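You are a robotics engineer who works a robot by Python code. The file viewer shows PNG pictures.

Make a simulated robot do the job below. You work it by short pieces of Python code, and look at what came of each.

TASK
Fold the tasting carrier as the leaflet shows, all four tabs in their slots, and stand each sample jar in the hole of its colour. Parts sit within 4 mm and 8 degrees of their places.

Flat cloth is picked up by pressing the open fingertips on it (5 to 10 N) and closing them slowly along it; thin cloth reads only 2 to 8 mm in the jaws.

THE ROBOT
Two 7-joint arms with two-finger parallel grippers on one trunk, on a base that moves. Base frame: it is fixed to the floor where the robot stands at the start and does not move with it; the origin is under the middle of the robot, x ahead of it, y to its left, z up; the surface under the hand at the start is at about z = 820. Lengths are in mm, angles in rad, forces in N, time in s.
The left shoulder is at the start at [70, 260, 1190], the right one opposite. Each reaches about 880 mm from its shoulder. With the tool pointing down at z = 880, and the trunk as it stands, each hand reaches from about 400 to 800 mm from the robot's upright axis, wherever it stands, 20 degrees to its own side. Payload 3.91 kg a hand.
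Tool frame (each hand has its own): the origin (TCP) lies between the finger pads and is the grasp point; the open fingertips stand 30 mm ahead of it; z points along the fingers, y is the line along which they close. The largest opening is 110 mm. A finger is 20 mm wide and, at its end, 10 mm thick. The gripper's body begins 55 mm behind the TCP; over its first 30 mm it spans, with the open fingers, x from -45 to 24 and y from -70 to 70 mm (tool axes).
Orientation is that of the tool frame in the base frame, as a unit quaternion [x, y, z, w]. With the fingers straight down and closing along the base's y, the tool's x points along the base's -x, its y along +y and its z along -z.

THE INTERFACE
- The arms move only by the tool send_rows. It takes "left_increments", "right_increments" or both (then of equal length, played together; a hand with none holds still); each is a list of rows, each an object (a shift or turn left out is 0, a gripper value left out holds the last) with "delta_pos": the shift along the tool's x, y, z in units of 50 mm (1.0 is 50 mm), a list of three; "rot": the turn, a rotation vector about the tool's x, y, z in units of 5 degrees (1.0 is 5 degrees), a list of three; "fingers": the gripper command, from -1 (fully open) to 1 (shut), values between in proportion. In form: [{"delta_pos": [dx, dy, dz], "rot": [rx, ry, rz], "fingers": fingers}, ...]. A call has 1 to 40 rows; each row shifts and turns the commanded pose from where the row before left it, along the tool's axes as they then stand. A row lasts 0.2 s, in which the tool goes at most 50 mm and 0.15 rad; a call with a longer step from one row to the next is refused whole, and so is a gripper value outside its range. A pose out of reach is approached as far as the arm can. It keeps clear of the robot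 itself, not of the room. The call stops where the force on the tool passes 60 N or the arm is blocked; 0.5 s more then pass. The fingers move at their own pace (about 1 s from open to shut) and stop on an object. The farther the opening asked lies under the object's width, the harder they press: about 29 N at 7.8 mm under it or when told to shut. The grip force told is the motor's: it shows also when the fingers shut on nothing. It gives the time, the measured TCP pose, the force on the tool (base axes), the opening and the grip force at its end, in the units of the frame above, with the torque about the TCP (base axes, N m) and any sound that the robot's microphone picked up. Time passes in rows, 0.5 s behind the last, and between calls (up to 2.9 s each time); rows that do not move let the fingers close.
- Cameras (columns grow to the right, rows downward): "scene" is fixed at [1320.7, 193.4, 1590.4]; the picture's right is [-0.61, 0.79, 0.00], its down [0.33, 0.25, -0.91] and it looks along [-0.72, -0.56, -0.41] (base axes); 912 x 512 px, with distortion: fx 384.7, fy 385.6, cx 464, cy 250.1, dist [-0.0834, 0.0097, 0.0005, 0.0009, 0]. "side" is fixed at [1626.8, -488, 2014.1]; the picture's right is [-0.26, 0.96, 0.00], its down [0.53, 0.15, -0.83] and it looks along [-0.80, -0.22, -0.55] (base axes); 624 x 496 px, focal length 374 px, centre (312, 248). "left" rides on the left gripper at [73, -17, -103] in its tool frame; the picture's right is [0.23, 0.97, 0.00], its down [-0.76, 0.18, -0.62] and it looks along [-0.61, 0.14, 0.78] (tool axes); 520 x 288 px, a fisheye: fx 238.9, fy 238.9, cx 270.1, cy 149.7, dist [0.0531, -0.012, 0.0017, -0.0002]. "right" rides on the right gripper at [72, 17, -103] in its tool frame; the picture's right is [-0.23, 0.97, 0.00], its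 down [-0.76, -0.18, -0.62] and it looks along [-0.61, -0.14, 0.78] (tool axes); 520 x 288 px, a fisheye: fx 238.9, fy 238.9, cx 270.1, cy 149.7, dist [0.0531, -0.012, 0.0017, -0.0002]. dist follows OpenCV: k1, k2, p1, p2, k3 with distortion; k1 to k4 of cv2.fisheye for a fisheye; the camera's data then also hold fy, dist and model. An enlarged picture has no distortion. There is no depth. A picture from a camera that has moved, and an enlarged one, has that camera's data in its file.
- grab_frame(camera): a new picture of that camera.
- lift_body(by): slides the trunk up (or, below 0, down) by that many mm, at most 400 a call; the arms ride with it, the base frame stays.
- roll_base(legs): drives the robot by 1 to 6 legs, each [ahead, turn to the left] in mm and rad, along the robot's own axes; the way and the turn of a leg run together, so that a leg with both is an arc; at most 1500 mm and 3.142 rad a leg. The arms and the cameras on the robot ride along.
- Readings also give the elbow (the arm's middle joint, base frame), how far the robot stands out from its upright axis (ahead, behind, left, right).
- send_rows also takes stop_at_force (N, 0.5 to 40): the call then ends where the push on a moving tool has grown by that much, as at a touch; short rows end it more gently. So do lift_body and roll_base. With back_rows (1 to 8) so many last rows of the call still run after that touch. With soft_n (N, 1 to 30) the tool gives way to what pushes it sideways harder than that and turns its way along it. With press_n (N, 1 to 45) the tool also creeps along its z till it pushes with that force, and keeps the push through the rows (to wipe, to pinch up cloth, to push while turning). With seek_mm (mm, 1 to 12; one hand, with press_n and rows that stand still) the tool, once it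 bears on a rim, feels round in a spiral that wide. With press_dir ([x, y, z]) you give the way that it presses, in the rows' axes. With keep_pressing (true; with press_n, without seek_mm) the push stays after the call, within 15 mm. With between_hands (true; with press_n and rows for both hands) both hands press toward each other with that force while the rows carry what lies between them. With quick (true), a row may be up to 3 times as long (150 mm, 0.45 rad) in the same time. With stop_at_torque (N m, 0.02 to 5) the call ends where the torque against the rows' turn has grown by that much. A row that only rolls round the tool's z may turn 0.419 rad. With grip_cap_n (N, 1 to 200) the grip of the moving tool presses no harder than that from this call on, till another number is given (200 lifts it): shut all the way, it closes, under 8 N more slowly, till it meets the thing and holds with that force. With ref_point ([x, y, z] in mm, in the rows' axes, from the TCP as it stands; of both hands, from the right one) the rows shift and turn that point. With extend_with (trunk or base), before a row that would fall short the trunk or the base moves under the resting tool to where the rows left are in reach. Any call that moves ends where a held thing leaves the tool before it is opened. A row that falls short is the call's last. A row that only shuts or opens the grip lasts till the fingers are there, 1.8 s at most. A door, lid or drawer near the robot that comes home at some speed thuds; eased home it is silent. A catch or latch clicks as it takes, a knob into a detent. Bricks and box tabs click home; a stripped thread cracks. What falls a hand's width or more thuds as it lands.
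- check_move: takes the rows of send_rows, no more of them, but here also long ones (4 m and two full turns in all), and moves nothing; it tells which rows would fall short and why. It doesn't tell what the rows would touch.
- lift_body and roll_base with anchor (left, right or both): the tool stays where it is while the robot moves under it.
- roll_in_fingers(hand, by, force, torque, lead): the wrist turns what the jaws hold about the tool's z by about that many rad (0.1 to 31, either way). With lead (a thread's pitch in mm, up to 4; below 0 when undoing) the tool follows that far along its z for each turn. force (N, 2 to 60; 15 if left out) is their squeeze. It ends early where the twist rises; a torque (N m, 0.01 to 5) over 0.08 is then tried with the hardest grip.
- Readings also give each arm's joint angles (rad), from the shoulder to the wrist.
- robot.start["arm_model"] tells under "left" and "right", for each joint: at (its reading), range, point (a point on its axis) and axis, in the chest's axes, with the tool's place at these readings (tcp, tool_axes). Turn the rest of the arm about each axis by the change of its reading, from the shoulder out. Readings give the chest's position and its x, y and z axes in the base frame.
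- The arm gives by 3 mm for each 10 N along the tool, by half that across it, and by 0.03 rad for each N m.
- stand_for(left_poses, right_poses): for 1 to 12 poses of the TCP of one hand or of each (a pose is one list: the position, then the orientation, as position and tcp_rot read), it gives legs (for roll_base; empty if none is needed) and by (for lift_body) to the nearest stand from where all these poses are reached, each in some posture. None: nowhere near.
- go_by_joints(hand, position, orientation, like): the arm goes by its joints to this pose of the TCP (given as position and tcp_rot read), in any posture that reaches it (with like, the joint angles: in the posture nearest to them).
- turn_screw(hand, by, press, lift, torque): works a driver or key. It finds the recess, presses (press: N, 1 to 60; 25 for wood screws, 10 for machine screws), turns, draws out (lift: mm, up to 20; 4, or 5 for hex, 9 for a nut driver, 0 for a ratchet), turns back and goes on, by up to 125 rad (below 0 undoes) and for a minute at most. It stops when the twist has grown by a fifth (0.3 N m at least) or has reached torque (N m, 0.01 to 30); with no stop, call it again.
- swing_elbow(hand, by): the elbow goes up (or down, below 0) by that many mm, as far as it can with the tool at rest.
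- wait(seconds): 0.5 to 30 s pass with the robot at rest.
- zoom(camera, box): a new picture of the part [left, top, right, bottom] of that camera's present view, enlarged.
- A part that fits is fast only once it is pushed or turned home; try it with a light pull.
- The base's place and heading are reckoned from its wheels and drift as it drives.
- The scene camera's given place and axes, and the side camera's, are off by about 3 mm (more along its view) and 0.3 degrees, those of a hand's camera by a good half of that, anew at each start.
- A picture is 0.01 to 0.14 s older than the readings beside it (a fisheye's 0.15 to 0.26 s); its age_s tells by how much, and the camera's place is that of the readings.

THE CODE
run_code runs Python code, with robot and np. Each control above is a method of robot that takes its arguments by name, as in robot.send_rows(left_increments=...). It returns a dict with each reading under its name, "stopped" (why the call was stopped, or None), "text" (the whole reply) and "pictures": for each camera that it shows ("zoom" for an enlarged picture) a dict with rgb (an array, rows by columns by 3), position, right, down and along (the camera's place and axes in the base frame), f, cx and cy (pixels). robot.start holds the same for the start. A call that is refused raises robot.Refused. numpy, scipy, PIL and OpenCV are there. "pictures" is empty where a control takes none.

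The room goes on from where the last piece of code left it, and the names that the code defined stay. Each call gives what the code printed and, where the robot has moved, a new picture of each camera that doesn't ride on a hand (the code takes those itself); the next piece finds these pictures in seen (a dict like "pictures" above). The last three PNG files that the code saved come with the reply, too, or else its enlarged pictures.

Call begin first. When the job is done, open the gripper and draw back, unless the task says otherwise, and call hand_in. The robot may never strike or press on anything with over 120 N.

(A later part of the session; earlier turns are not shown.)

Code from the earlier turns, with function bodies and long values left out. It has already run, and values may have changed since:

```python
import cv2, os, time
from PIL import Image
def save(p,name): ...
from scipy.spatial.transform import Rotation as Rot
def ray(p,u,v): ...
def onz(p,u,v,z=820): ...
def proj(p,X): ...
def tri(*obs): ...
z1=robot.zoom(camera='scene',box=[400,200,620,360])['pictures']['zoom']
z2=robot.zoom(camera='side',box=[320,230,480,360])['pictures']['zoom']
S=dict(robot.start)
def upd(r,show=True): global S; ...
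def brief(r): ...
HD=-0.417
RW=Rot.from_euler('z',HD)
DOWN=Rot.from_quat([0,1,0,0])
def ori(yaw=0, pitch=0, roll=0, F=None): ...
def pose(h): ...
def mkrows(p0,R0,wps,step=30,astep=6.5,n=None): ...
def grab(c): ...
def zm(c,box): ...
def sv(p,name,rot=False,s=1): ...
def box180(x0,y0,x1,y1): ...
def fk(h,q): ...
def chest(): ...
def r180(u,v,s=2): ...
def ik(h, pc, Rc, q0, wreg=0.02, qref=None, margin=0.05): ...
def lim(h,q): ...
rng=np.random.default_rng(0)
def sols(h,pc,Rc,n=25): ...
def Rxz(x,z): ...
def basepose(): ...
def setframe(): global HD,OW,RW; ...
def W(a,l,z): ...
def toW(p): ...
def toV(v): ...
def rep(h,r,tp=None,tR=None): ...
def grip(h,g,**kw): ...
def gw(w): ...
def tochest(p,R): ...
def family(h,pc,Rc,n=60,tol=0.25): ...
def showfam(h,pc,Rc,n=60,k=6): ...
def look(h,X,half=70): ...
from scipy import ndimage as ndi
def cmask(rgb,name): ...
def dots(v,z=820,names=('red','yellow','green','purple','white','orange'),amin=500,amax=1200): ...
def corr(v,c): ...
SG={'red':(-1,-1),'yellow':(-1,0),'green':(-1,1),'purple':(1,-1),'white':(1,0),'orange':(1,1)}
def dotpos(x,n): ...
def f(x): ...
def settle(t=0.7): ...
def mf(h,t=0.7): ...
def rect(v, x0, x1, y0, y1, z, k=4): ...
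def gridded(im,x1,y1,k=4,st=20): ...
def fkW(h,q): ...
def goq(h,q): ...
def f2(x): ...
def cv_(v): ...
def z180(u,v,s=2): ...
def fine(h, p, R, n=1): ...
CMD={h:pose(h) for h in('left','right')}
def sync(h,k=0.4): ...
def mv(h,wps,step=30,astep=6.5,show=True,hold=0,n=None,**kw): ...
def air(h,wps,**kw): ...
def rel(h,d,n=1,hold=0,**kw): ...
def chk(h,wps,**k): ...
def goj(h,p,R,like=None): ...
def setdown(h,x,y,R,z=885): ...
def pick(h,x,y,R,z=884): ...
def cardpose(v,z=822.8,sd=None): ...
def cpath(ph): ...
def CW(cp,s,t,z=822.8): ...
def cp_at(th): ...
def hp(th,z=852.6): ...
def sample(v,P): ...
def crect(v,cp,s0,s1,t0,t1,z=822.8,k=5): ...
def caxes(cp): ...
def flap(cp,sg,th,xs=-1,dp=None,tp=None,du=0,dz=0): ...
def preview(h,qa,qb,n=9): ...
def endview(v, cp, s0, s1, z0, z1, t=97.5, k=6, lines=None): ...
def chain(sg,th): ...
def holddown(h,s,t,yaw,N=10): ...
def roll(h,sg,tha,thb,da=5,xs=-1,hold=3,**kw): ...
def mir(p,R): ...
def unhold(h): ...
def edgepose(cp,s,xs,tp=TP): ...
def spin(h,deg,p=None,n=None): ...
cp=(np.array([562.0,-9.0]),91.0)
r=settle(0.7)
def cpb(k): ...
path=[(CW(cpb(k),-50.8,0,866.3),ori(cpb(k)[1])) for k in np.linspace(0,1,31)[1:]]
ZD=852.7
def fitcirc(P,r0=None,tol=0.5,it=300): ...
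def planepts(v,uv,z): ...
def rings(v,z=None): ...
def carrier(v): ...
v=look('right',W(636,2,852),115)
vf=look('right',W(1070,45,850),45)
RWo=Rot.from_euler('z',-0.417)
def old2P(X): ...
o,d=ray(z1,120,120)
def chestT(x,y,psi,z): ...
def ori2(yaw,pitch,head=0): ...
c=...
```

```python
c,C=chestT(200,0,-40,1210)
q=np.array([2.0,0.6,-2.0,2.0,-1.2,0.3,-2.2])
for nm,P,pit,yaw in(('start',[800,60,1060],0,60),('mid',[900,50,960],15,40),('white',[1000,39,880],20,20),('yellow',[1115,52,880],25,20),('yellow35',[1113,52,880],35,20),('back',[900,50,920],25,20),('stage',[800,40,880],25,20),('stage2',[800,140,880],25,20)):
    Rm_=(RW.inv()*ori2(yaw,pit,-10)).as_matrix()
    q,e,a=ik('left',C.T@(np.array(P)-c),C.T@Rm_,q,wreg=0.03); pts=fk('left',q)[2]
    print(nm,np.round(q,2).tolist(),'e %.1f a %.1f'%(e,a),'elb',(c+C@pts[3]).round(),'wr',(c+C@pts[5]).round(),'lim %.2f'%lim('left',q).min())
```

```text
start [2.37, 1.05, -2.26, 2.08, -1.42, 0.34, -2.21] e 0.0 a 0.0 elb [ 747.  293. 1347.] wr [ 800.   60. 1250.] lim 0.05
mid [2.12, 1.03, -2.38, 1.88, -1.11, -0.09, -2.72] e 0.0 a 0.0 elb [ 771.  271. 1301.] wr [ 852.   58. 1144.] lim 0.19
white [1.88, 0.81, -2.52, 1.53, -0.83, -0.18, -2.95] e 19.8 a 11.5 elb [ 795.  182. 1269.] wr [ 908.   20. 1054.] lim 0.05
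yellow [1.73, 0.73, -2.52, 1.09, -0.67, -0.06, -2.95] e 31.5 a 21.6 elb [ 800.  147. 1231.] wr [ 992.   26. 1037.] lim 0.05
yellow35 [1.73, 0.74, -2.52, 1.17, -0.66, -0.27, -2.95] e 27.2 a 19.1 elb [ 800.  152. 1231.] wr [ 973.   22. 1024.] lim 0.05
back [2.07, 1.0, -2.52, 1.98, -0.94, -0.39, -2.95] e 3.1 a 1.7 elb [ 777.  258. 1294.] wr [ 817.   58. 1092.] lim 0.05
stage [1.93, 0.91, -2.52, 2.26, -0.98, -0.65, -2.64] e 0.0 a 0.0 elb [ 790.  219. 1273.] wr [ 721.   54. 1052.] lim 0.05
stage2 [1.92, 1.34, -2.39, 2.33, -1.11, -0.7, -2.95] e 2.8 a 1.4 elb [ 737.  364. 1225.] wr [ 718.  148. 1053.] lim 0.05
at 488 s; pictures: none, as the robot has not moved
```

```python
for yaw,q7,hd in((0,2.3,-30),(0,2.3,-45),(180,-0.5,-30),(180,-0.5,-10)):
  print(yaw,hd); q=np.array([2.0,0.6,-2.0,2.0,-1.2,0.3,q7])
  for nm,P,pit in(('start',[800,60,1060],10),('mid',[900,50,960],20),('white',[1000,39,880],20),('yellow',[1115,52,880],20),('back',[900,50,920],20),('stage',[800,40,880],20),('stage2',[800,140,880],20)):
    Rm_=(RW.inv()*ori2(yaw,pit,hd)).as_matrix()
    q,e,a=ik('left',C.T@(np.array(P)-c),C.T@Rm_,q,wreg=0.03); pts=fk('left',q)[2]
    print('  ',nm,np.round(q,2).tolist(),'e %.1f a %.1f'%(e,a),'elb',(c+C@pts[3]).round(),'wr',(c+C@pts[5]).round(),'lim %.2f'%lim('left',q).min())
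```

```text
0 -30
   start [2.37, 1.13, -2.19, 2.22, -1.42, 0.17, 2.76] e 0.0 a 0.0 elb [ 742.  319. 1330.] wr [ 771.   76. 1247.] lim 0.05
   mid [2.09, 1.16, -2.29, 1.93, -1.06, -0.17, 2.45] e 0.0 a 0.0 elb [ 760.  311. 1277.] wr [ 844.   82. 1139.] lim 0.27
   white [1.8, 0.99, -2.32, 1.43, -0.75, -0.01, 2.21] e 0.0 a 0.0 elb [ 789.  244. 1241.] wr [ 944.   71. 1059.] lim 0.25
   yellow [1.62, 0.74, -2.46, 0.68, -0.59, 0.51, 2.1] e 0.1 a 0.0 elb [ 801.  149. 1201.] wr [1058.   84. 1059.] lim 0.10
   back [2.08, 1.11, -2.47, 1.91, -0.87, -0.2, 2.45] e 0.1 a 0.0 elb [ 767.  296. 1279.] wr [ 844.   82. 1099.] lim 0.10
   stage [1.96, 1.06, -2.49, 2.22, -0.85, -0.49, 2.71] e 0.0 a 0.0 elb [ 777.  276. 1264.] wr [ 744.   72. 1059.] lim 0.07
   stage2 [2.07, 1.49, -2.46, 2.25, -0.99, -0.47, 2.36] e 0.0 a 0.0 elb [ 704.  408. 1212.] wr [ 744.  172. 1059.] lim 0.11
0 -45
   start [2.36, 1.17, -2.15, 2.21, -1.42, 0.19, 2.47] e 0.0 a 0.0 elb [ 741.  328. 1319.] wr [ 777.   83. 1247.] lim 0.05
   mid [2.07, 1.21, -2.26, 1.9, -1.02, -0.09, 2.12] e 0.0 a 0.0 elb [ 755.  327. 1267.] wr [ 854.   96. 1139.] lim 0.31
   white [1.78, 1.02, -2.28, 1.39, -0.73, 0.09, 1.91] e 0.0 a 0.0 elb [ 787.  254. 1235.] wr [ 954.   85. 1059.] lim 0.28
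   yellow [1.59, 0.73, -2.48, 0.6, -0.52, 0.66, 1.86] e 0.2 a 0.1 elb [ 800.  148. 1191.] wr [1069.   98. 1059.] lim 0.08
   back [2.09, 1.15, -2.48, 1.88, -0.81, -0.12, 2.13] e 0.1 a 0.0 elb [ 761.  311. 1274.] wr [ 854.   96. 1099.] lim 0.09
   stage [1.98, 1.14, -2.5, 2.19, -0.77, -0.42, 2.34] e 0.0 a 0.0 elb [ 767.  303. 1258.] wr [ 754.   86. 1059.] lim 0.06
   stage2 [2.07, 1.56, -2.42, 2.21, -0.96, -0.36, 2.01] e 0.0 a 0.0 elb [ 688.  424. 1201.] wr [ 754.  186. 1059.] lim 0.15
180 -30
   start [2.37, 1.13, -2.19, 2.22, -1.42, 0.17, -0.38] e 0.0 a 0.0 elb [ 742.  319. 1330.] wr [ 771.   76. 1247.] lim 0.05
   mid [2.09, 1.16, -2.29, 1.93, -1.06, -0.17, -0.69] e 0.0 a 0.0 elb [ 760.  311. 1277.] wr [ 844.   82. 1139.] lim 0.27
   white [1.8, 0.99, -2.32, 1.43, -0.75, -0.01, -0.93] e 0.0 a 0.0 elb [ 789.  244. 1241.] wr [ 944.   72. 1059.] lim 0.25
   yellow [1.62, 0.74, -2.46, 0.68, -0.59, 0.51, -1.04] e 0.1 a 0.0 elb [ 801.  149. 1200.] wr [1058.   85. 1059.] lim 0.10
   back [2.08, 1.11, -2.47, 1.91, -0.87, -0.2, -0.7] e 0.1 a 0.0 elb [ 767.  296. 1279.] wr [ 844.   83. 1099.] lim 0.10
   stage [1.96, 1.06, -2.49, 2.22, -0.85, -0.49, -0.43] e 0.0 a 0.0 elb [ 777.  276. 1264.] wr [ 744.   73. 1059.] lim 0.07
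   stage2 [2.07, 1.49, -2.46, 2.25, -0.99, -0.47, -0.78] e 0.0 a 0.0 elb [ 704.  408. 1212.] wr [ 744.  172. 1059.] lim 0.11
180 -10
   start [2.39, 1.07, -2.24, 2.23, -1.42, 0.16, 0.01] e 0.0 a 0.0 elb [ 744.  303. 1344.] wr [ 768.   66. 1247.] lim 0.05
   mid [2.1, 1.07, -2.34, 1.94, -1.12, -0.21, -0.25] e 0.0 a 0.0 elb [ 769.  281. 1293.] wr [ 836.   61. 1139.] lim 0.22
   white [1.82, 0.92, -2.37, 1.44, -0.82, -0.08, -0.52] e 0.0 a 0.0 elb [ 793.  219. 1249.] wr [ 936.   50. 1059.] lim 0.20
   yellow [1.64, 0.69, -2.51, 0.71, -0.65, 0.42, -0.68] e 0.1 a 0.0 elb [ 800.  133. 1206.] wr [1051.   63. 1059.] lim 0.06
   back [2.08, 1.0, -2.52, 1.92, -0.93, -0.25, -0.24] e 0.1 a 0.0 elb [ 775.  261. 1295.] wr [ 836.   61. 1099.] lim 0.05
   stage [1.96, 0.92, -2.52, 2.22, -0.95, -0.51, 0.09] e 0.0 a 0.0 elb [ 787.  227. 1278.] wr [ 736.   51. 1059.] lim 0.05
   stage2 [2.06, 1.35, -2.52, 2.27, -1.05, -0.55, -0.25] e 0.0 a 0.0 elb [ 733.  369. 1235.] wr [ 736.  151. 1059.] lim 0.05
at 488 s; pictures: none, as the robot has not moved
```

```python
air('right',[(W(540,-150,1030),ori(30)),(W(430,-300,1060),ori(50))])
air('left',[(W(470,230,1100),ori(-50),-1)])
r=upd(robot.roll_base(legs=[[195,0]],stop_at_force=10),False); print(r['stopped'],toW(S['chest position']),toW(S['left_position']),toW(S['right_position']))
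if not r['stopped']:
    r=upd(robot.roll_base(legs=[[0,np.radians(-40)]]),False); print(r['stopped'],toW(S['chest position']),toW(S['left_position']),toW(S['right_position']))
settle(0.5)
for h in CMD: CMD[h]=pose(h)
print(np.degrees(S['robot x, y, heading'][2]-HD))
sv(grab('left'),'a.png',True,2)
```

```text
right t492 stop:None P[ 433.26 -298.85 1063.3 ] err[3.26 1.15 3.3 ] a0.1 F[-0.11 -0.49  0.2 ] w109.9 g0.2 q[2.25, 0.76, -2.1, 2.2, -1.26, 0.36, 2.07]
left t494 stop:None P[ 471.25  230.43 1099.4 ] err[ 1.25  0.43 -0.6 ] a0.4 F[-0.53  0.2  -0.3 ] w110.0 g0.1 q[2.25, 0.54, -2.04, 2.01, -1.24, 0.48, 2.11]
None [ 196.1     1.38 1209.1 ] [ 667.75  227.5  1098.3 ] [ 627.2  -300.97 1063.2 ]
None [ 195.81    0.81 1209.1 ] [ 704.71 -123.99 1100.4 ] [ 336.24 -505.12 1062.4 ]
-39.50205580566144
at 502 s; pictures: scene, side, a.png
```

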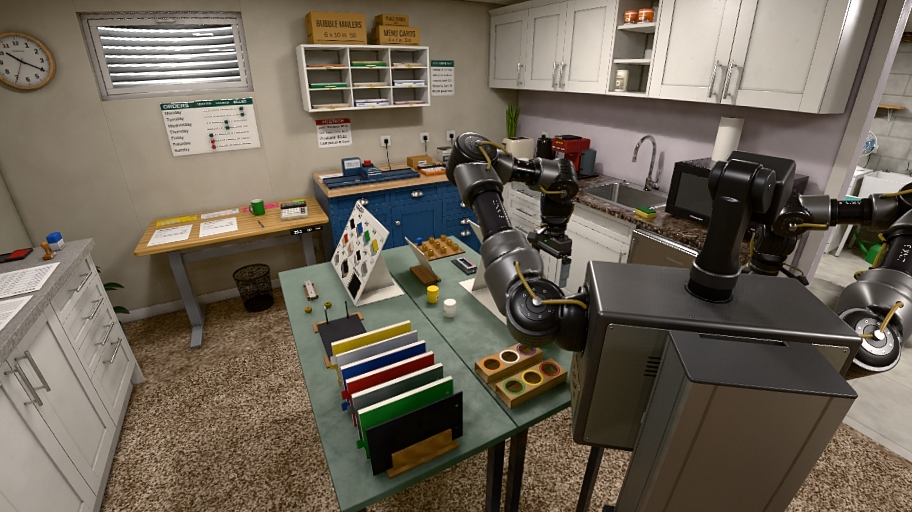

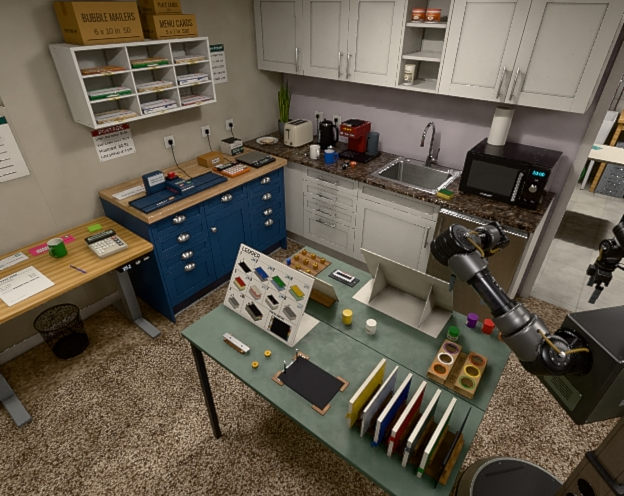

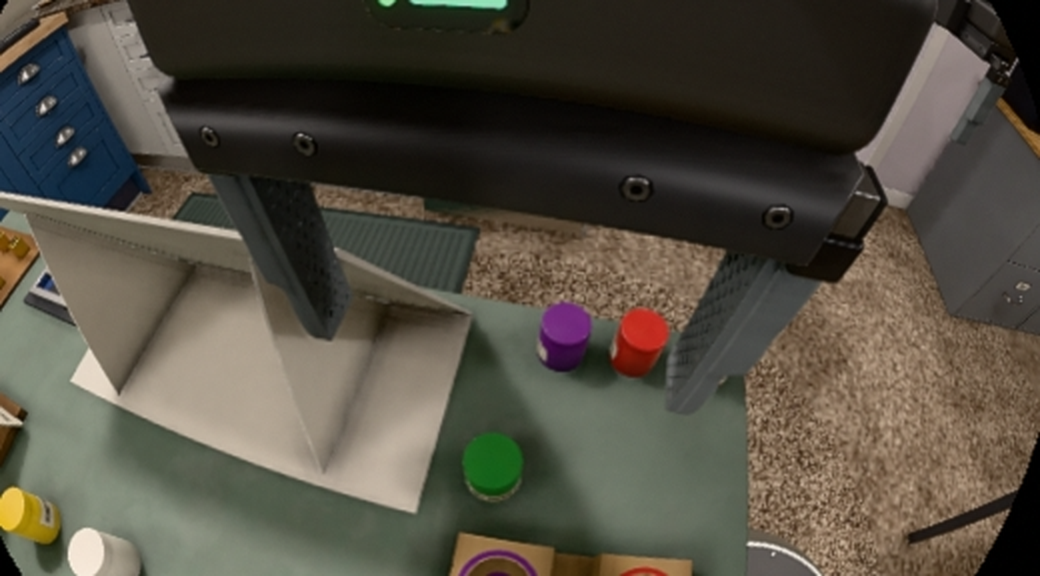

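```python
print(toV(S['left_wrist_force']),toV(S['left_mean force']))
air('left',[(W(690,-90,1130),CMD['left'][1]),(W(740,20,1100),ori(-60)),(W(830,60,1040),ori2(0,12,-35))])
z2b=zm('side',[320,230,480,360]); z1b=zm('scene',[400,200,620,360])
Image.fromarray(np.hstack([z2['rgb'],z2b['rgb']])).save('a.png')
sv(grab('left'),'b.png',True,2)
```

```text
[-0.03  0.31  0.5 ] [ 0.41  0.07 -0.18]
left t506 stop:None P[ 829.46   59.88 1039.5 ] err[-0.54 -0.12 -0.5 ] a0.2 F[-0.37 -0.39  0.1 ] w110.0 g0.1 q[2.36, 1.12, -2.3, 2.1, -1.3, 0.1, 2.56]
at 506 s; pictures: scene, side, a.png, b.png
```

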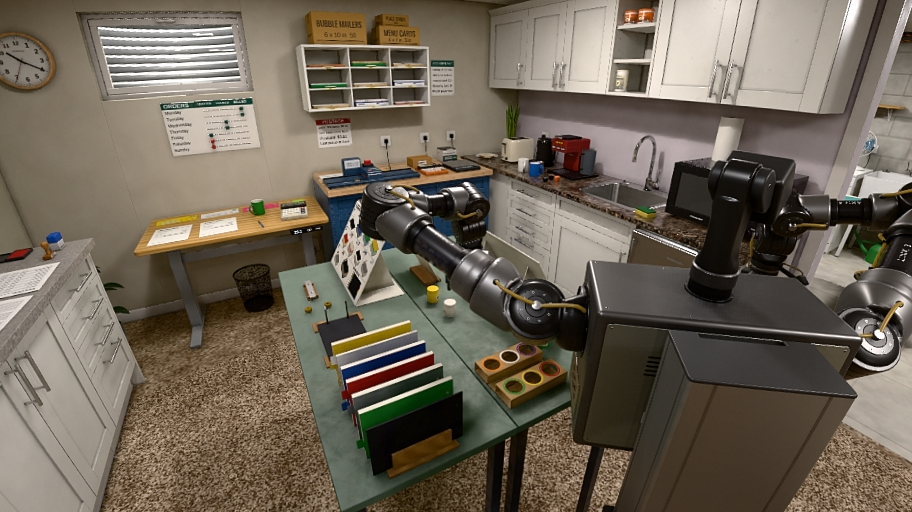

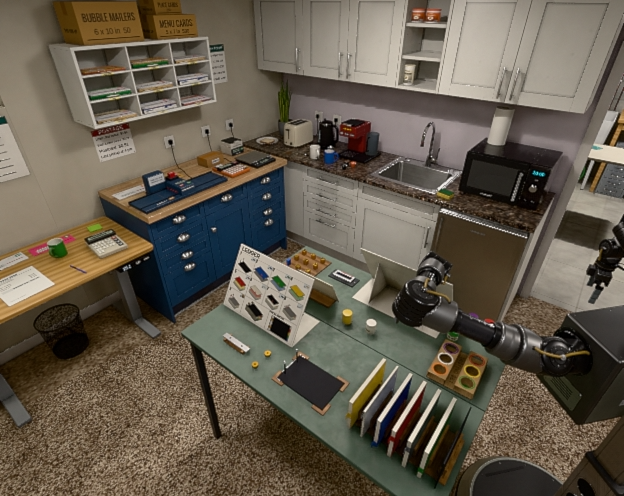

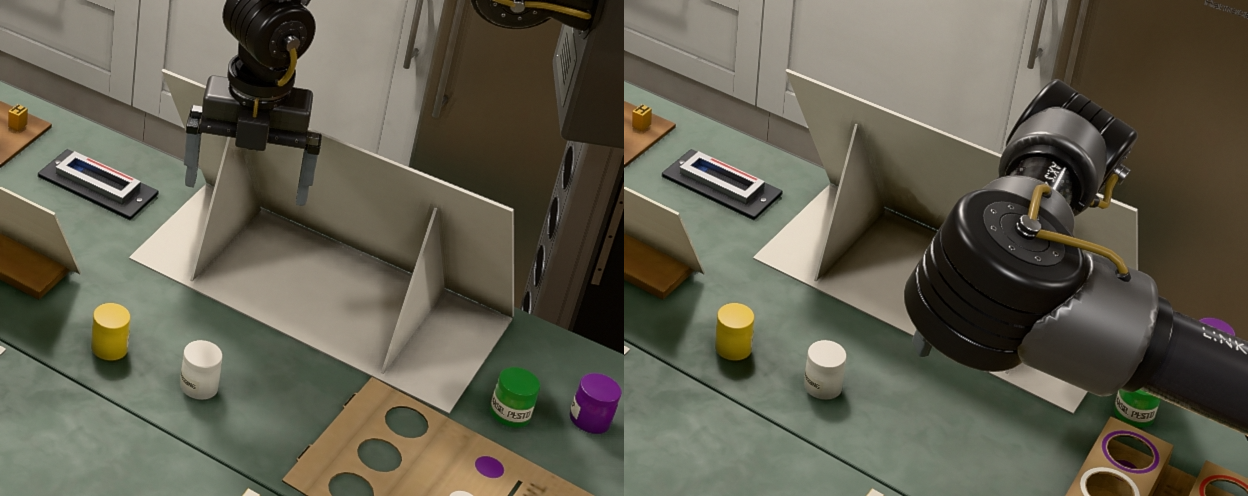

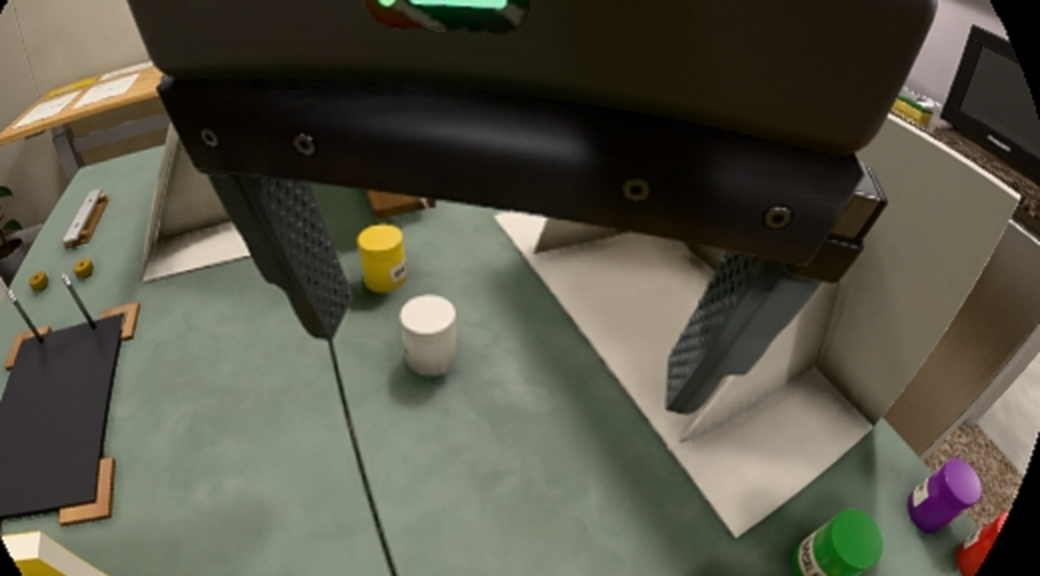

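```python
ZJ=868.0
def jar(v,n,near,z=None,show=True):
    z=ZJ if z is None else z
    w=cv_(v); rgb=v['rgb']
    if n=='white':
        hsv=cv2.cvtColor(np.asarray(rgb).astype('uint8'),cv2.COLOR_RGB2HSV).astype(float)
        m=(hsv[...,1]<75)&(hsv[...,2]>150)&(rgb[...,0].astype(int)>rgb[...,1].astype(int))
    else:
        hsv=cv2.cvtColor(np.asarray(rgb).astype('uint8'),cv2.COLOR_RGB2HSV).astype(float); m=cmask(rgb,n)
        if n=='purple': m=(hsv[...,0]*2>265)&(hsv[...,0]*2<330)&(hsv[...,1]>50)
        if n=='orange': m=(hsv[...,0]*2>12)&(hsv[...,0]*2<34)&(hsv[...,1]>140)
        if n=='red': m=((hsv[...,0]*2<12)|(hsv[...,0]*2>345))&(hsv[...,1]>100)
        if n=='yellow': m=(hsv[...,0]*2>40)&(hsv[...,0]*2<62)&(hsv[...,1]>120)
    m=ndi.binary_fill_holes(ndi.binary_opening(m,iterations=1))
    cs,_=cv2.findContours(m.astype('uint8'),cv2.RETR_EXTERNAL,cv2.CHAIN_APPROX_NONE)
    P=np.vstack([planepts(w,c[::2,0,:].astype(float),z) for c in cs if len(c)>60])
    P=P[np.linalg.norm(P-np.array(near),axis=1)<38]
    ft=fitcirc(P,(20.0,22.3),tol=0.35,it=600)
    if show: print(n,'jar',ft[0],'r %.1f cov %.2f'%ft[1:])
    return ft[0]
def drawcirc(v,c,r,z,col=(0,255,255),im=None):
    im=np.ascontiguousarray(np.asarray(v['rgb']).astype('uint8')).copy() if im is None else im; w=cv_(v)
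    for a in np.linspace(0,2*np.pi,40):
        u=proj(w,W(c[0]+r*np.cos(a),c[1]+r*np.sin(a),z)); cv2.circle(im,(int(round(u[0])),int(round(u[1]))),1,col,-1)
    return im
RT=ori2(0,22,-30)
air('left',[(W(930,70,980),RT),(W(985,55,950),RT)],step=20); settle(0.5)
v1=look('left',W(1008,39,855),60); jw=jar(v1,'white',(1008,39))
v2=look('left',W(1123,52,855),45); jy=jar(v2,'yellow',(1123,52))
Image.fromarray(np.hstack([drawcirc(v1,jw,21.1,820.5,im=drawcirc(v1,jw,21.1,ZJ))[::-1,::-1],drawcirc(v2,jy,21.1,820.5,im=drawcirc(v2,jy,21.1,ZJ))[::-1,::-1]])).save('a.png')
print(toW(S['left_elbow']))
```

```text
left t508 stop:None P[985.53  55.42 948.7 ] err[ 0.53  0.42 -1.3 ] a0.3 F[-0.35  1.27  0.3 ] w110.0 g0.0 q[1.87, 1.12, -2.09, 1.55, -1.0, -0.08, 2.16]
white jar [1003.2    40.11] r 21.4 cov 0.92
yellow jar [1119.55   55.38] r 21.4 cov 0.56
[ 768.53  292.79 1251.6 ]
at 509 s; pictures: scene, side, a.png
```

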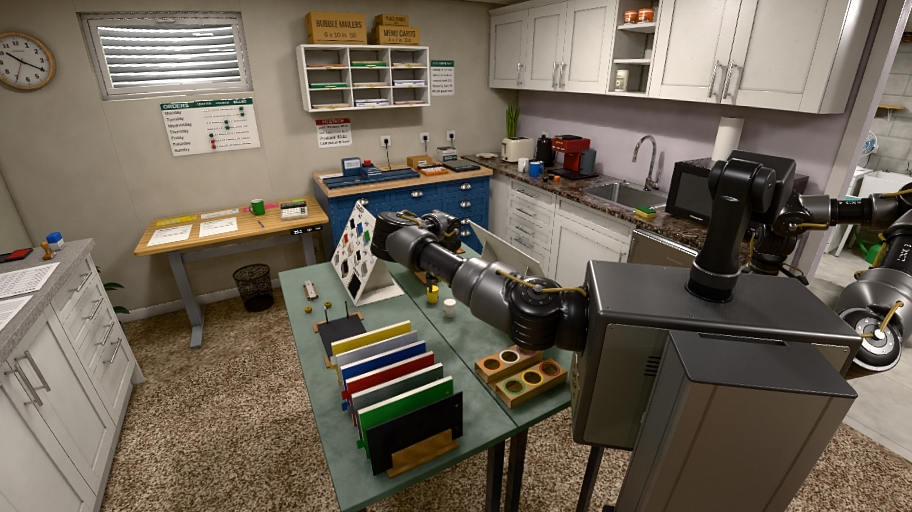

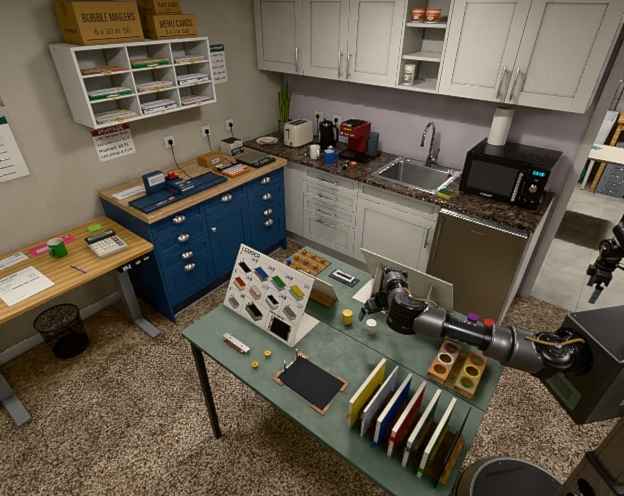

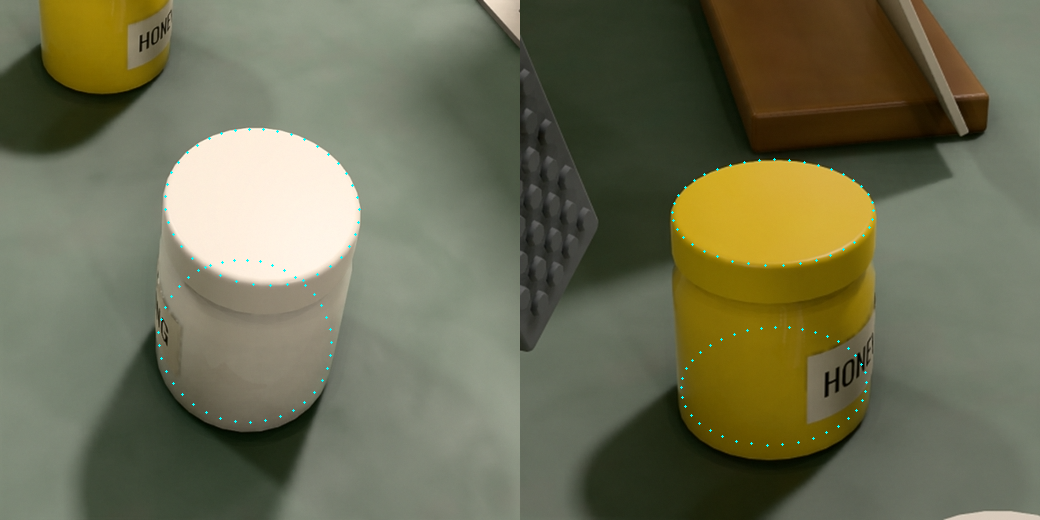

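```python
for z in (868,869,870,871,872):
    a=jar(v1,'white',(1008,39),z,False); b=jar(v2,'yellow',(1123,52),z,False)
    pa=toW(onz(cv_(v1),519-247,519-431,820.5))[:2]; pb=toW(onz(cv_(v2),519-252,519-459,820.5))[:2]
    print(z,a,'%.1f'%np.linalg.norm(pa-a),b,'%.1f'%np.linalg.norm(pb-b))
```

```text
868 [1003.2    40.11] 23.1 [1119.53   55.37] 25.6
869 [1002.4    40.46] 22.2 [1117.99   55.63] 24.1
870 [1001.6    40.82] 21.4 [1116.43   55.88] 22.5
871 [1000.79   41.17] 20.5 [1114.87   56.12] 20.9
872 [999.99  41.52] 19.6 [1113.28   56.38] 19.3
at 509 s; pictures: none, as the robot has not moved
```

```python
ZJ=871.0
def gp(xy,R,dz=0,zg=852): return W(xy[0],xy[1],zg+dz)-R.apply([0,0,18])
def fetch(xy,to):
    R=RT
    air('left',[(gp(xy,R,55),R,gw(70))],step=20); print('elbow',toW(S['left_elbow']))
    assert toW(S['left_elbow'])[2]>1080
    r=mv('left',[(gp(xy,R),R)],step=5,stop_at_force=5,hold=2); assert not r['stopped']
    r=grip('left',1,grip_cap_n=16); assert 39<r['left_grip_width']<45
    air('left',[(gp(xy,R,25),R)],step=10,show=False)
    air('left',[(gp(to,R,25),R)],step=20); print('elbow',toW(S['left_elbow']))
    air('left',[(gp(to,R,7),R)],step=6,show=False)
    mv('left',[(gp(to,R,-3),R)],step=1.2,stop_at_force=3)
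    grip('left',gw(70)); air('left',[(gp(to,R,65),R)],step=12,show=False)
fetch((1000.8,41.2),(825,135))
sv(grab('left'),'a.png',True,2)
```

```text
left t510 stop:None P[993.83  45.01 922.7 ] err[-1.13  0.44 -0.99] a0.2 F[0.25 0.66 0.3 ] w70.2 g0.0 q[1.79, 1.08, -2.09, 1.48, -0.93, -0.08, 2.14]
elbow [ 774.88  276.02 1236.  ]
left t513 stop:None P[996.26  45.45 871.1 ] err[1.3  0.88 2.41] a0.3 F[ 0.53 -0.2  -0.8 ] w70.2 g0.0 q[1.69, 1.04, -2.14, 1.43, -0.79, -0.09, 2.14]
left t514 stop:None P[996.22  45.54 871.6 ] F[ 0.21 -0.46  1.2 ] w42.3 g14.3 q[1.69, 1.04, -2.14, 1.43, -0.79, -0.09, 2.14]
left t518 stop:None P[819.36 136.92 894.9 ] err[ 0.2  -1.45  1.21] a0.4 F[-1.04 -0.36 -0.3 ] w42.3 g13.8 q[1.79, 1.5, -2.09, 2.2, -1.03, -0.44, 2.32]
elbow [ 692.28  411.35 1205.3 ]
left t521 stop:stopped in row 7 (left hand): the force on the tool changed by as much as was asked; the commanded pose now lies on the row's line, as far along as the tool got P[818.69 137.94 872.  ] err[-0.47 -0.44  6.31] a0.5 F[ 0.06 -0.63  0.6 ] w42.3 g14.2 q[1.72, 1.48, -2.12, 2.17, -0.94, -0.48, 2.29]
    ["stopped in row 7 (left hand): the force on the tool changed by as much as was asked; the commanded pose now lies on the row's line, as far along as the tool got"]
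left t522 stop:None P[818.87 138.02 871.8 ] F[-1.   -0.45 -1.2 ] w70.4 g0.1 q[1.72, 1.48, -2.12, 2.16, -0.93, -0.48, 2.28]
at 524 s; pictures: scene, side, a.png
```

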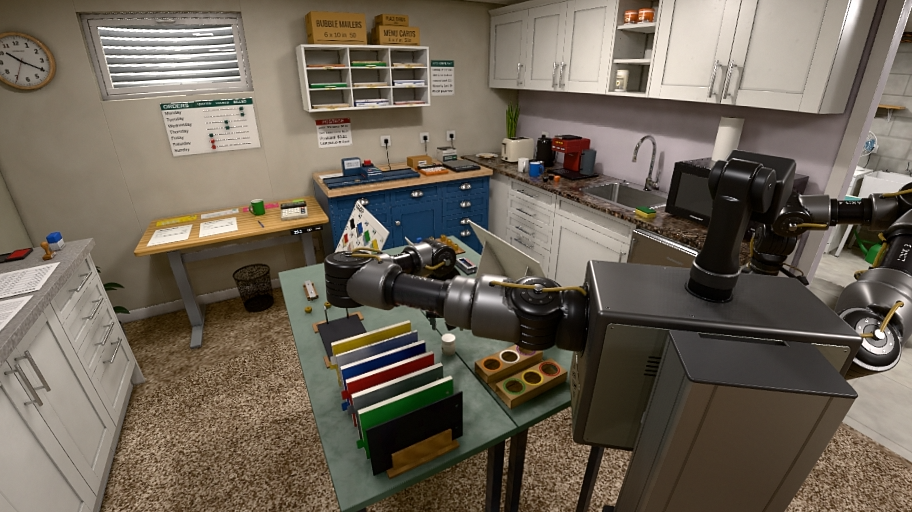

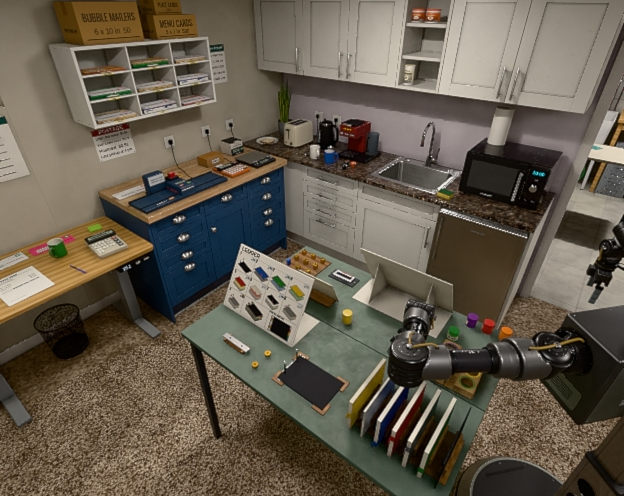

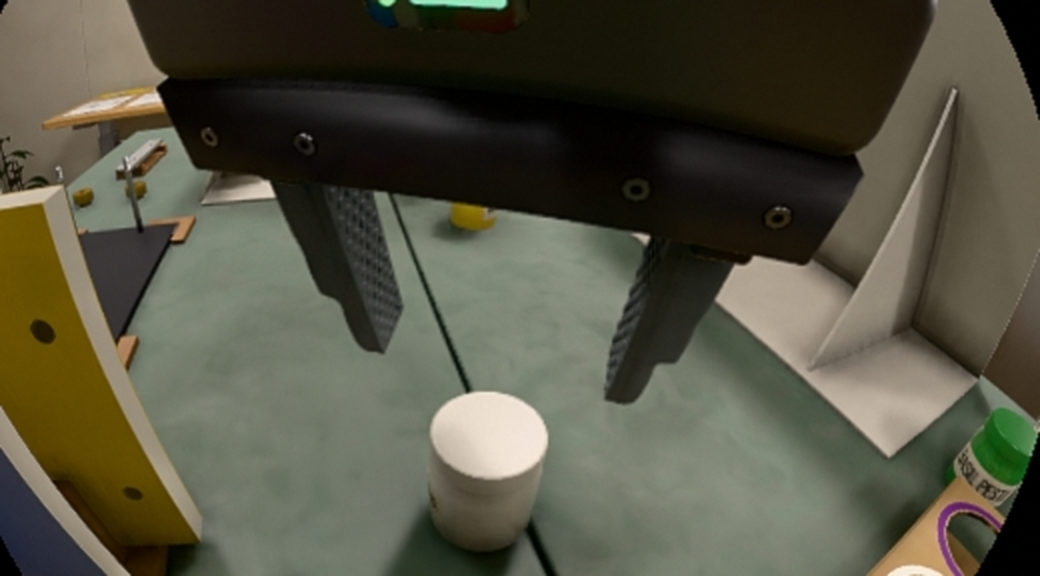

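```python
print(chk('left',[(gp((1114.9,56.1),RT,55),RT),(gp((1114.9,56.1),RT),RT)])['text'])
fetch((1114.9,56.1),(822,35))
air('left',[(W(800,60,1030),ori2(0,10,-35))])
sv(grab('left'),'a.png',True,2)
```

```text
every row is in reach
left t528 stop:None P[1108.01   59.32  923.1 ] err[-1.05 -0.15 -0.59] a0.4 F[-0.23 -0.21  1.4 ] w70.4 g0.1 q[1.65, 0.82, -2.1, 0.72, -0.88, 0.32, 1.82]
elbow [ 795.44  180.11 1214.7 ]
left t530 stop:None P[1109.92   57.76  870.5 ] err[ 0.86 -1.71  1.81] a0.4 F[-0.19 -0.31 -0.3 ] w70.4 g0.0 q[1.51, 0.78, -2.08, 0.61, -0.78, 0.34, 1.82]
left t532 stop:None P[1109.66   58.09  870.8 ] F[0.07 0.58 0.2 ] w42.4 g14.0 q[1.51, 0.78, -2.07, 0.62, -0.78, 0.34, 1.82]
left t537 stop:None P[816.16  36.79 894.7 ] err[-0.   -1.58  1.01] a0.3 F[ 0.29  0.57 -1.2 ] w42.3 g14.2 q[1.72, 1.18, -2.02, 2.18, -1.1, -0.48, 2.65]
elbow [ 765.35  309.13 1216.4 ]
left t541 stop:stopped in row 8 (left hand): the force on the tool changed by as much as was asked; the commanded pose now lies on the row's line, as far along as the tool got P[816.42  36.69 869.9 ] err[ 0.26 -1.68  4.21] a0.3 F[0.01 0.22 0.7 ] w42.3 g13.7 q[1.65, 1.17, -2.03, 2.14, -1.03, -0.52, 2.61]
    ["stopped in row 8 (left hand): the force on the tool changed by as much as was asked; the commanded pose now lies on the row's line, as far along as the tool got"]
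left t542 stop:None P[815.58  37.85 870.2 ] F[ 0.22 -0.01  0.  ] w70.3 g0.0 q[1.65, 1.17, -2.03, 2.15, -1.03, -0.52, 2.62]
left t545 stop:None P[ 798.32   62.32 1029.5 ] err[-1.68  2.32 -0.5 ] a0.3 F[0.11 0.49 0.6 ] w70.3 g0.1 q[2.27, 1.16, -2.15, 2.21, -1.39, 0.11, 2.65]
at 545 s; pictures: scene, side, a.png
```

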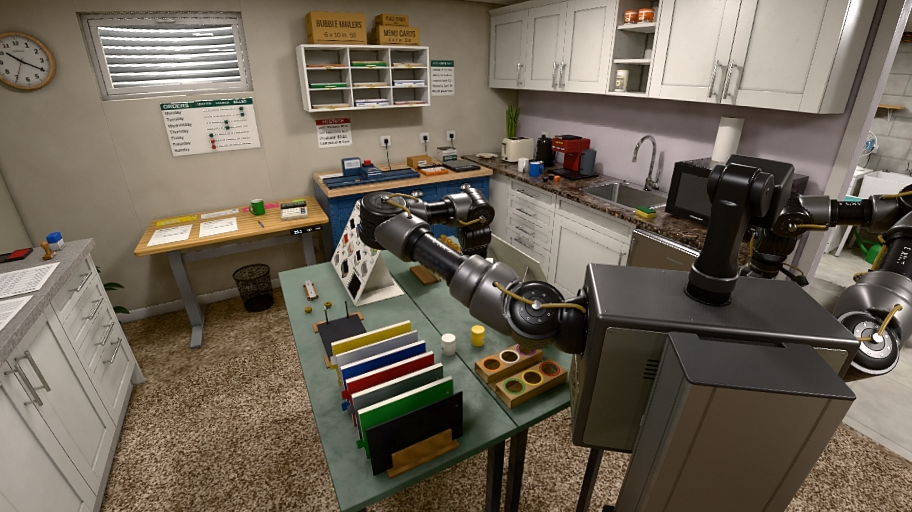

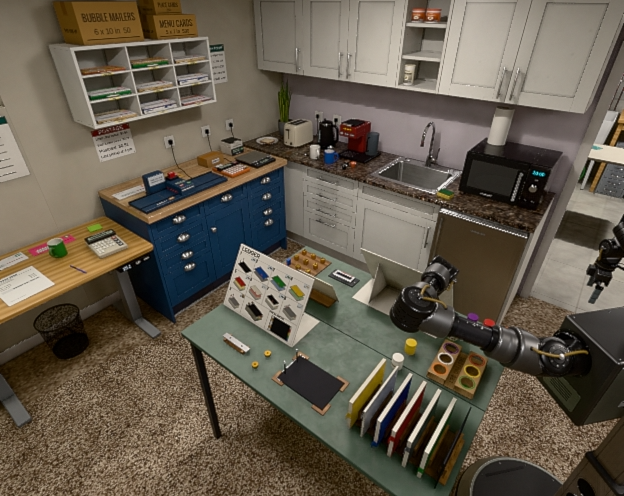

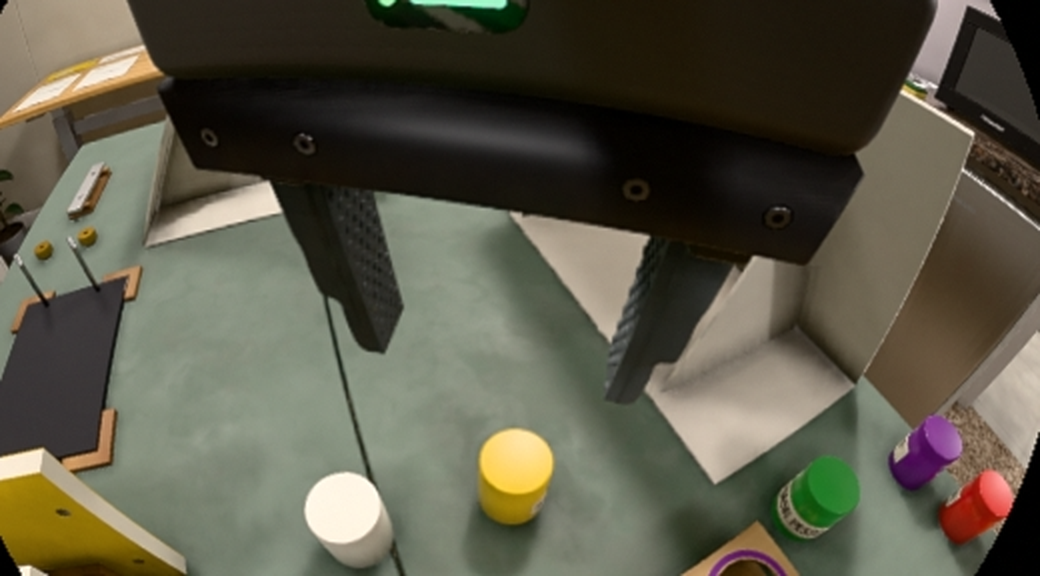

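```python
air('left',[(W(790,0,1085),ori(-70))])
r=upd(robot.roll_base(legs=[[0,np.radians(39.5)]]),False); settle(0.5)
print(r['stopped'],toW(S['chest position']),toW(S['left_position']),toW(S['right_position']),np.degrees(S['robot x, y, heading'][2]-HD))
for h in CMD: CMD[h]=pose(h)
air('right',[(W(600,-230,1020),ori(35)),(W(630,-170,990),ori(30))]); settle(0.5)
vg=look('right',W(719,-146,860),50); jg=jar(vg,'green',(719,-146))
air('right',[(W(625,-20,980),ori(45))]); settle(0.5)
v=look('right',W(636,2,852),115); cpc=carrier(v)
Image.fromarray(np.hstack([drawcirc(vg,jg,21.1,820.5,im=drawcirc(vg,jg,21.1,ZJ))[::-1,::-1],v['rgb'][::-1,::-1]])).save('a.png')
```

```text
left t547 stop:None P[ 789.44    0.65 1084.3 ] err[-0.56  0.65 -0.7 ] a0.3 F[ 0.02 -0.54 -0.1 ] w70.3 g0.0 q[2.37, 0.85, -2.26, 2.0, -1.32, 0.44, 2.07]
None [ 195.55    2.12 1203.  ] [ 657.37  376.34 1084.7 ] [ 626.81 -301.8  1064.6 ] -0.36903839822622414
right t552 stop:None P[ 629.19 -169.15  987.2 ] err[-0.81  0.85 -2.8 ] a0.2 F[ 1.03 -0.09  0.1 ] w109.9 g0.0 q[2.01, 0.41, -2.01, 2.17, -1.14, 0.19, 2.75]
green jar [ 715.67 -144.32] r 21.0 cov 0.67
right t554 stop:None P[624.51 -21.03 980.1 ] err[-0.49 -1.03  0.1 ] a0.4 F[-0.09 -0.04 -0.3 ] w109.9 g0.1 q[1.97, 0.03, -1.93, 1.94, -1.11, 0.25, 2.68]
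carrier [636.19   2.66] heading 3.21 scale 0.994 {'red': ([589.5, -61.7], 28.3), 'yellow': ([586.0, -0.2], 28.7), 'green': ([582.5, 61.4], 28.2), 'purple': ([689.8, -56.0], 28.0), 'white': ([686.4, 5.5], 28.4), 'orange': ([682.9, 66.9], 28.8)}
at 555 s; pictures: scene, side, a.png
```

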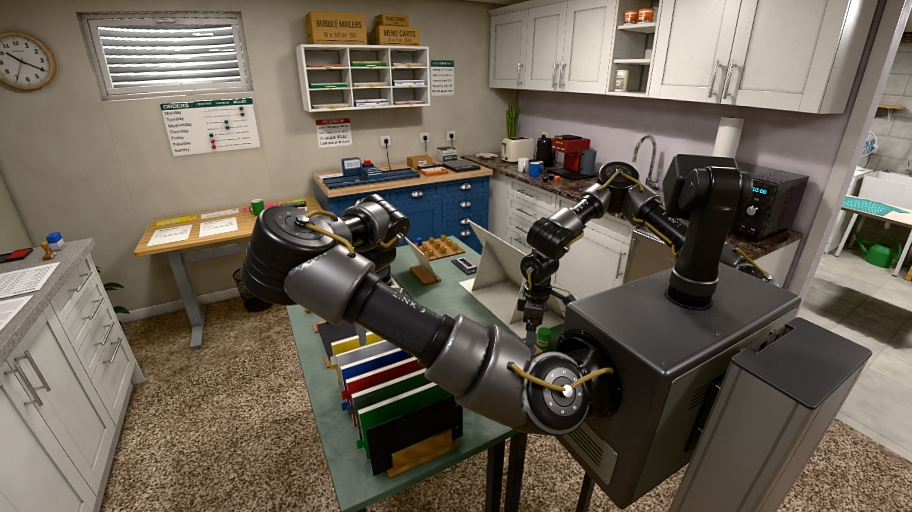

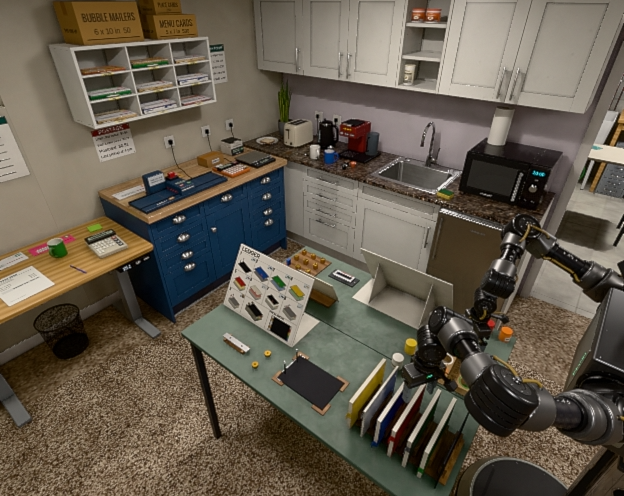

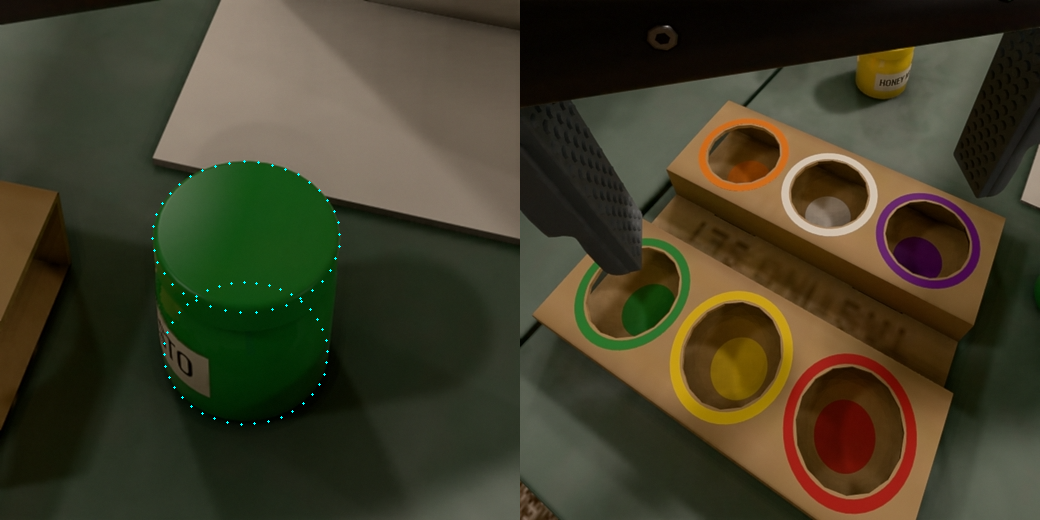

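```python
RG=ori2(0,20,35)
print(chk('right',[(gp(jg,RG,60),RG),(gp(jg,RG),RG),(gp((655,-175),RG),RG)])['text'])
for nm,p in(('over',gp(jg,RG,60)),('grip',gp(jg,RG))):
    q,e,a=ik('right',*tochest(p,RG),S['right_joint angles']); print(nm,np.round(q,2),e,[x.round() for x in fkW('right',q)[2][3:]])
    print([toW(p+RG.apply(c_)).round() for c_ in([-45,70,-55],[-45,-70,-55],[-45,70,-85],[-45,-70,-85],[10,50,30],[-10,50,30],[-10,-50,30])])
```

```text
every row is in reach
over [ 1.84  0.47 -2.07  2.04 -0.91 -0.22  2.45] 0.010003563479574986 [array([ 604., -409., 1280.]), array([ 653., -202., 1183.]), array([ 657., -185., 1107.]), array([ 673., -174., 1056.])]
[array([690., -77., 996.]), array([ 770., -192.,  996.]), array([ 681.,  -83., 1024.]), array([ 762., -198., 1024.]), array([ 683., -106.,  897.]), array([698., -96., 904.]), array([ 755., -178.,  904.])]
grip [ 1.72  0.45 -2.13  1.97 -0.82 -0.32  2.38] 0.012142349022814655 [array([ 614., -402., 1238.]), array([ 660., -204., 1123.]), array([ 657., -185., 1047.]), array([ 673., -174.,  996.])]
[array([690., -77., 936.]), array([ 770., -192.,  936.]), array([681., -83., 964.]), array([ 762., -198.,  964.]), array([ 683., -106.,  837.]), array([698., -96., 844.]), array([ 755., -178.,  844.])]
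at 555 s; pictures: scene, side
```

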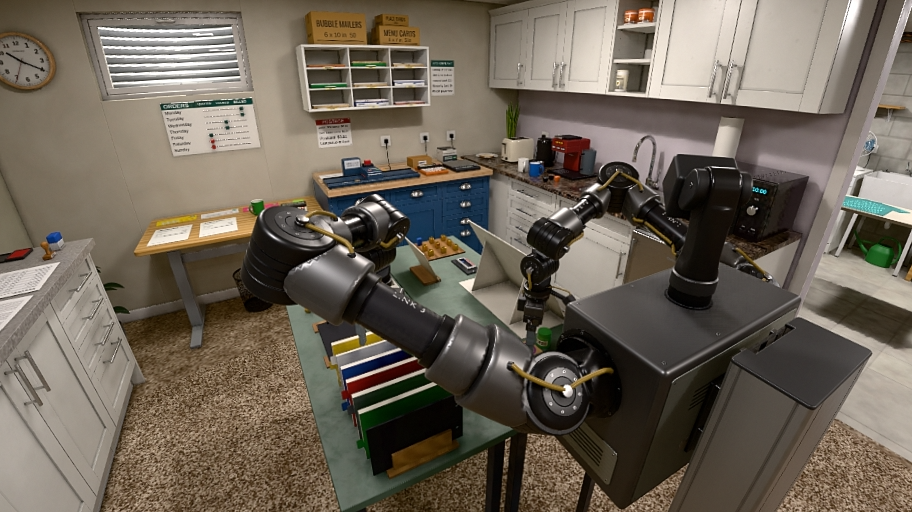

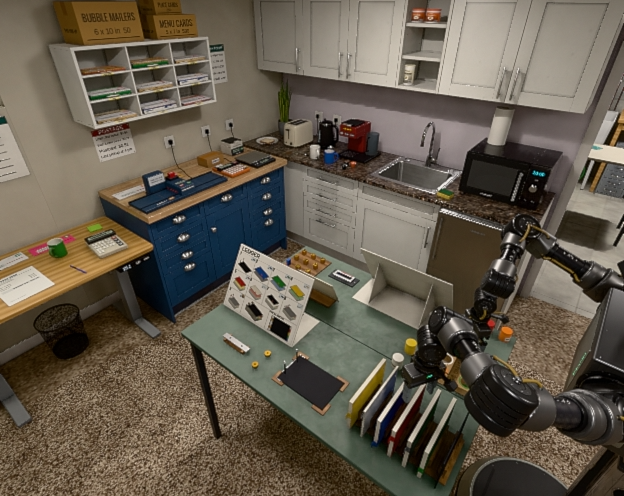

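```python
RG=ori2(0,25,27)
air('right',[(W(620,-130,980),ori2(0,15,30),gw(60)),(gp(jg,RG,45,858)+RW.apply([-20,-10,0]),RG)],step=20)
r=mv('right',[(gp(jg,RG,0,858),RG)],step=4,stop_at_force=4,hold=2); assert not r['stopped']
r=grip('right',1,grip_cap_n=16); assert 39<r['right_grip_width']<45
air('right',[(gp(jg,RG,10,858),RG),(gp((640,-175),RG,10,858),RG)],step=10)
mv('right',[(gp((640,-175),RG,-3,858),RG)],step=1.2,stop_at_force=3)
grip('right',gw(64)); air('right',[(gp((640,-175),RG,60,858),RG)],step=12,show=False)
air('right',[(W(630,-175,950),ori(50),gw(70))]); settle(0.5)
vg=look('right',W(640,-175,860),60); jg=jar(vg,'green',(640,-175))
Image.fromarray(drawcirc(vg,jg,21.1,820.5,im=drawcirc(vg,jg,21.1,ZJ))[::-1,::-1]).save('a.png')
```

```text
right t559 stop:None P[ 688.88 -156.55  918.9 ] err[-0.01  1.23 -0.41] a0.3 F[-0.21  0.46 -0.7 ] w61.8 g0.1 q[1.76, 0.51, -2.06, 2.17, -0.94, -0.46, 2.64]
right t562 stop:None P[ 708.73 -147.29  874.  ] err[-0.16  0.49 -0.31] a0.4 F[ 0.7   0.64 -0.1 ] w60.2 g0.1 q[1.64, 0.48, -2.06, 2.03, -0.87, -0.51, 2.51]
right t564 stop:None P[ 709.26 -147.49  875.3 ] F[ 0.15 -0.59  0.9 ] w42.2 g14.2 q[1.65, 0.48, -2.06, 2.03, -0.87, -0.5, 2.51]
right t566 stop:None P[ 633.77 -176.41  884.6 ] err[0.55 2.05 0.29] a0.3 F[ 0.41  0.07 -1.4 ] w42.2 g14.2 q[1.69, 0.56, -2.11, 2.33, -0.96, -0.65, 2.7]
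right t569 stop:stopped in row 10 (right hand): the force on the tool changed by as much as was asked; the commanded pose now lies on the row's line, as far along as the tool got P[ 632.   -177.09  875.4 ] err[-1.22  1.36  4.09] a0.3 F[ 0.78 -0.52  0.8 ] w42.2 g14.4 q[1.66, 0.56, -2.11, 2.31, -0.94, -0.67, 2.67]
    ["stopped in row 10 (right hand): the force on the tool changed by as much as was asked; the commanded pose now lies on the row's line, as far along as the tool got"]
right t570 stop:None P[ 632.13 -177.14  875.3 ] F[ 0.26 -0.32  0.  ] w64.4 g0.2 q[1.66, 0.56, -2.11, 2.31, -0.94, -0.67, 2.67]
right t573 stop:None P[ 629.18 -174.96  950.4 ] err[-0.82  0.04  0.4 ] a0.1 F[ 0.1  -0.72  0.7 ] w70.0 g0.0 q[1.91, 0.41, -2.06, 2.15, -1.12, 0.08, 2.37]
green jar [ 638.02 -175.34] r 20.9 cov 0.69
at 573 s; pictures: scene, side, a.png
```

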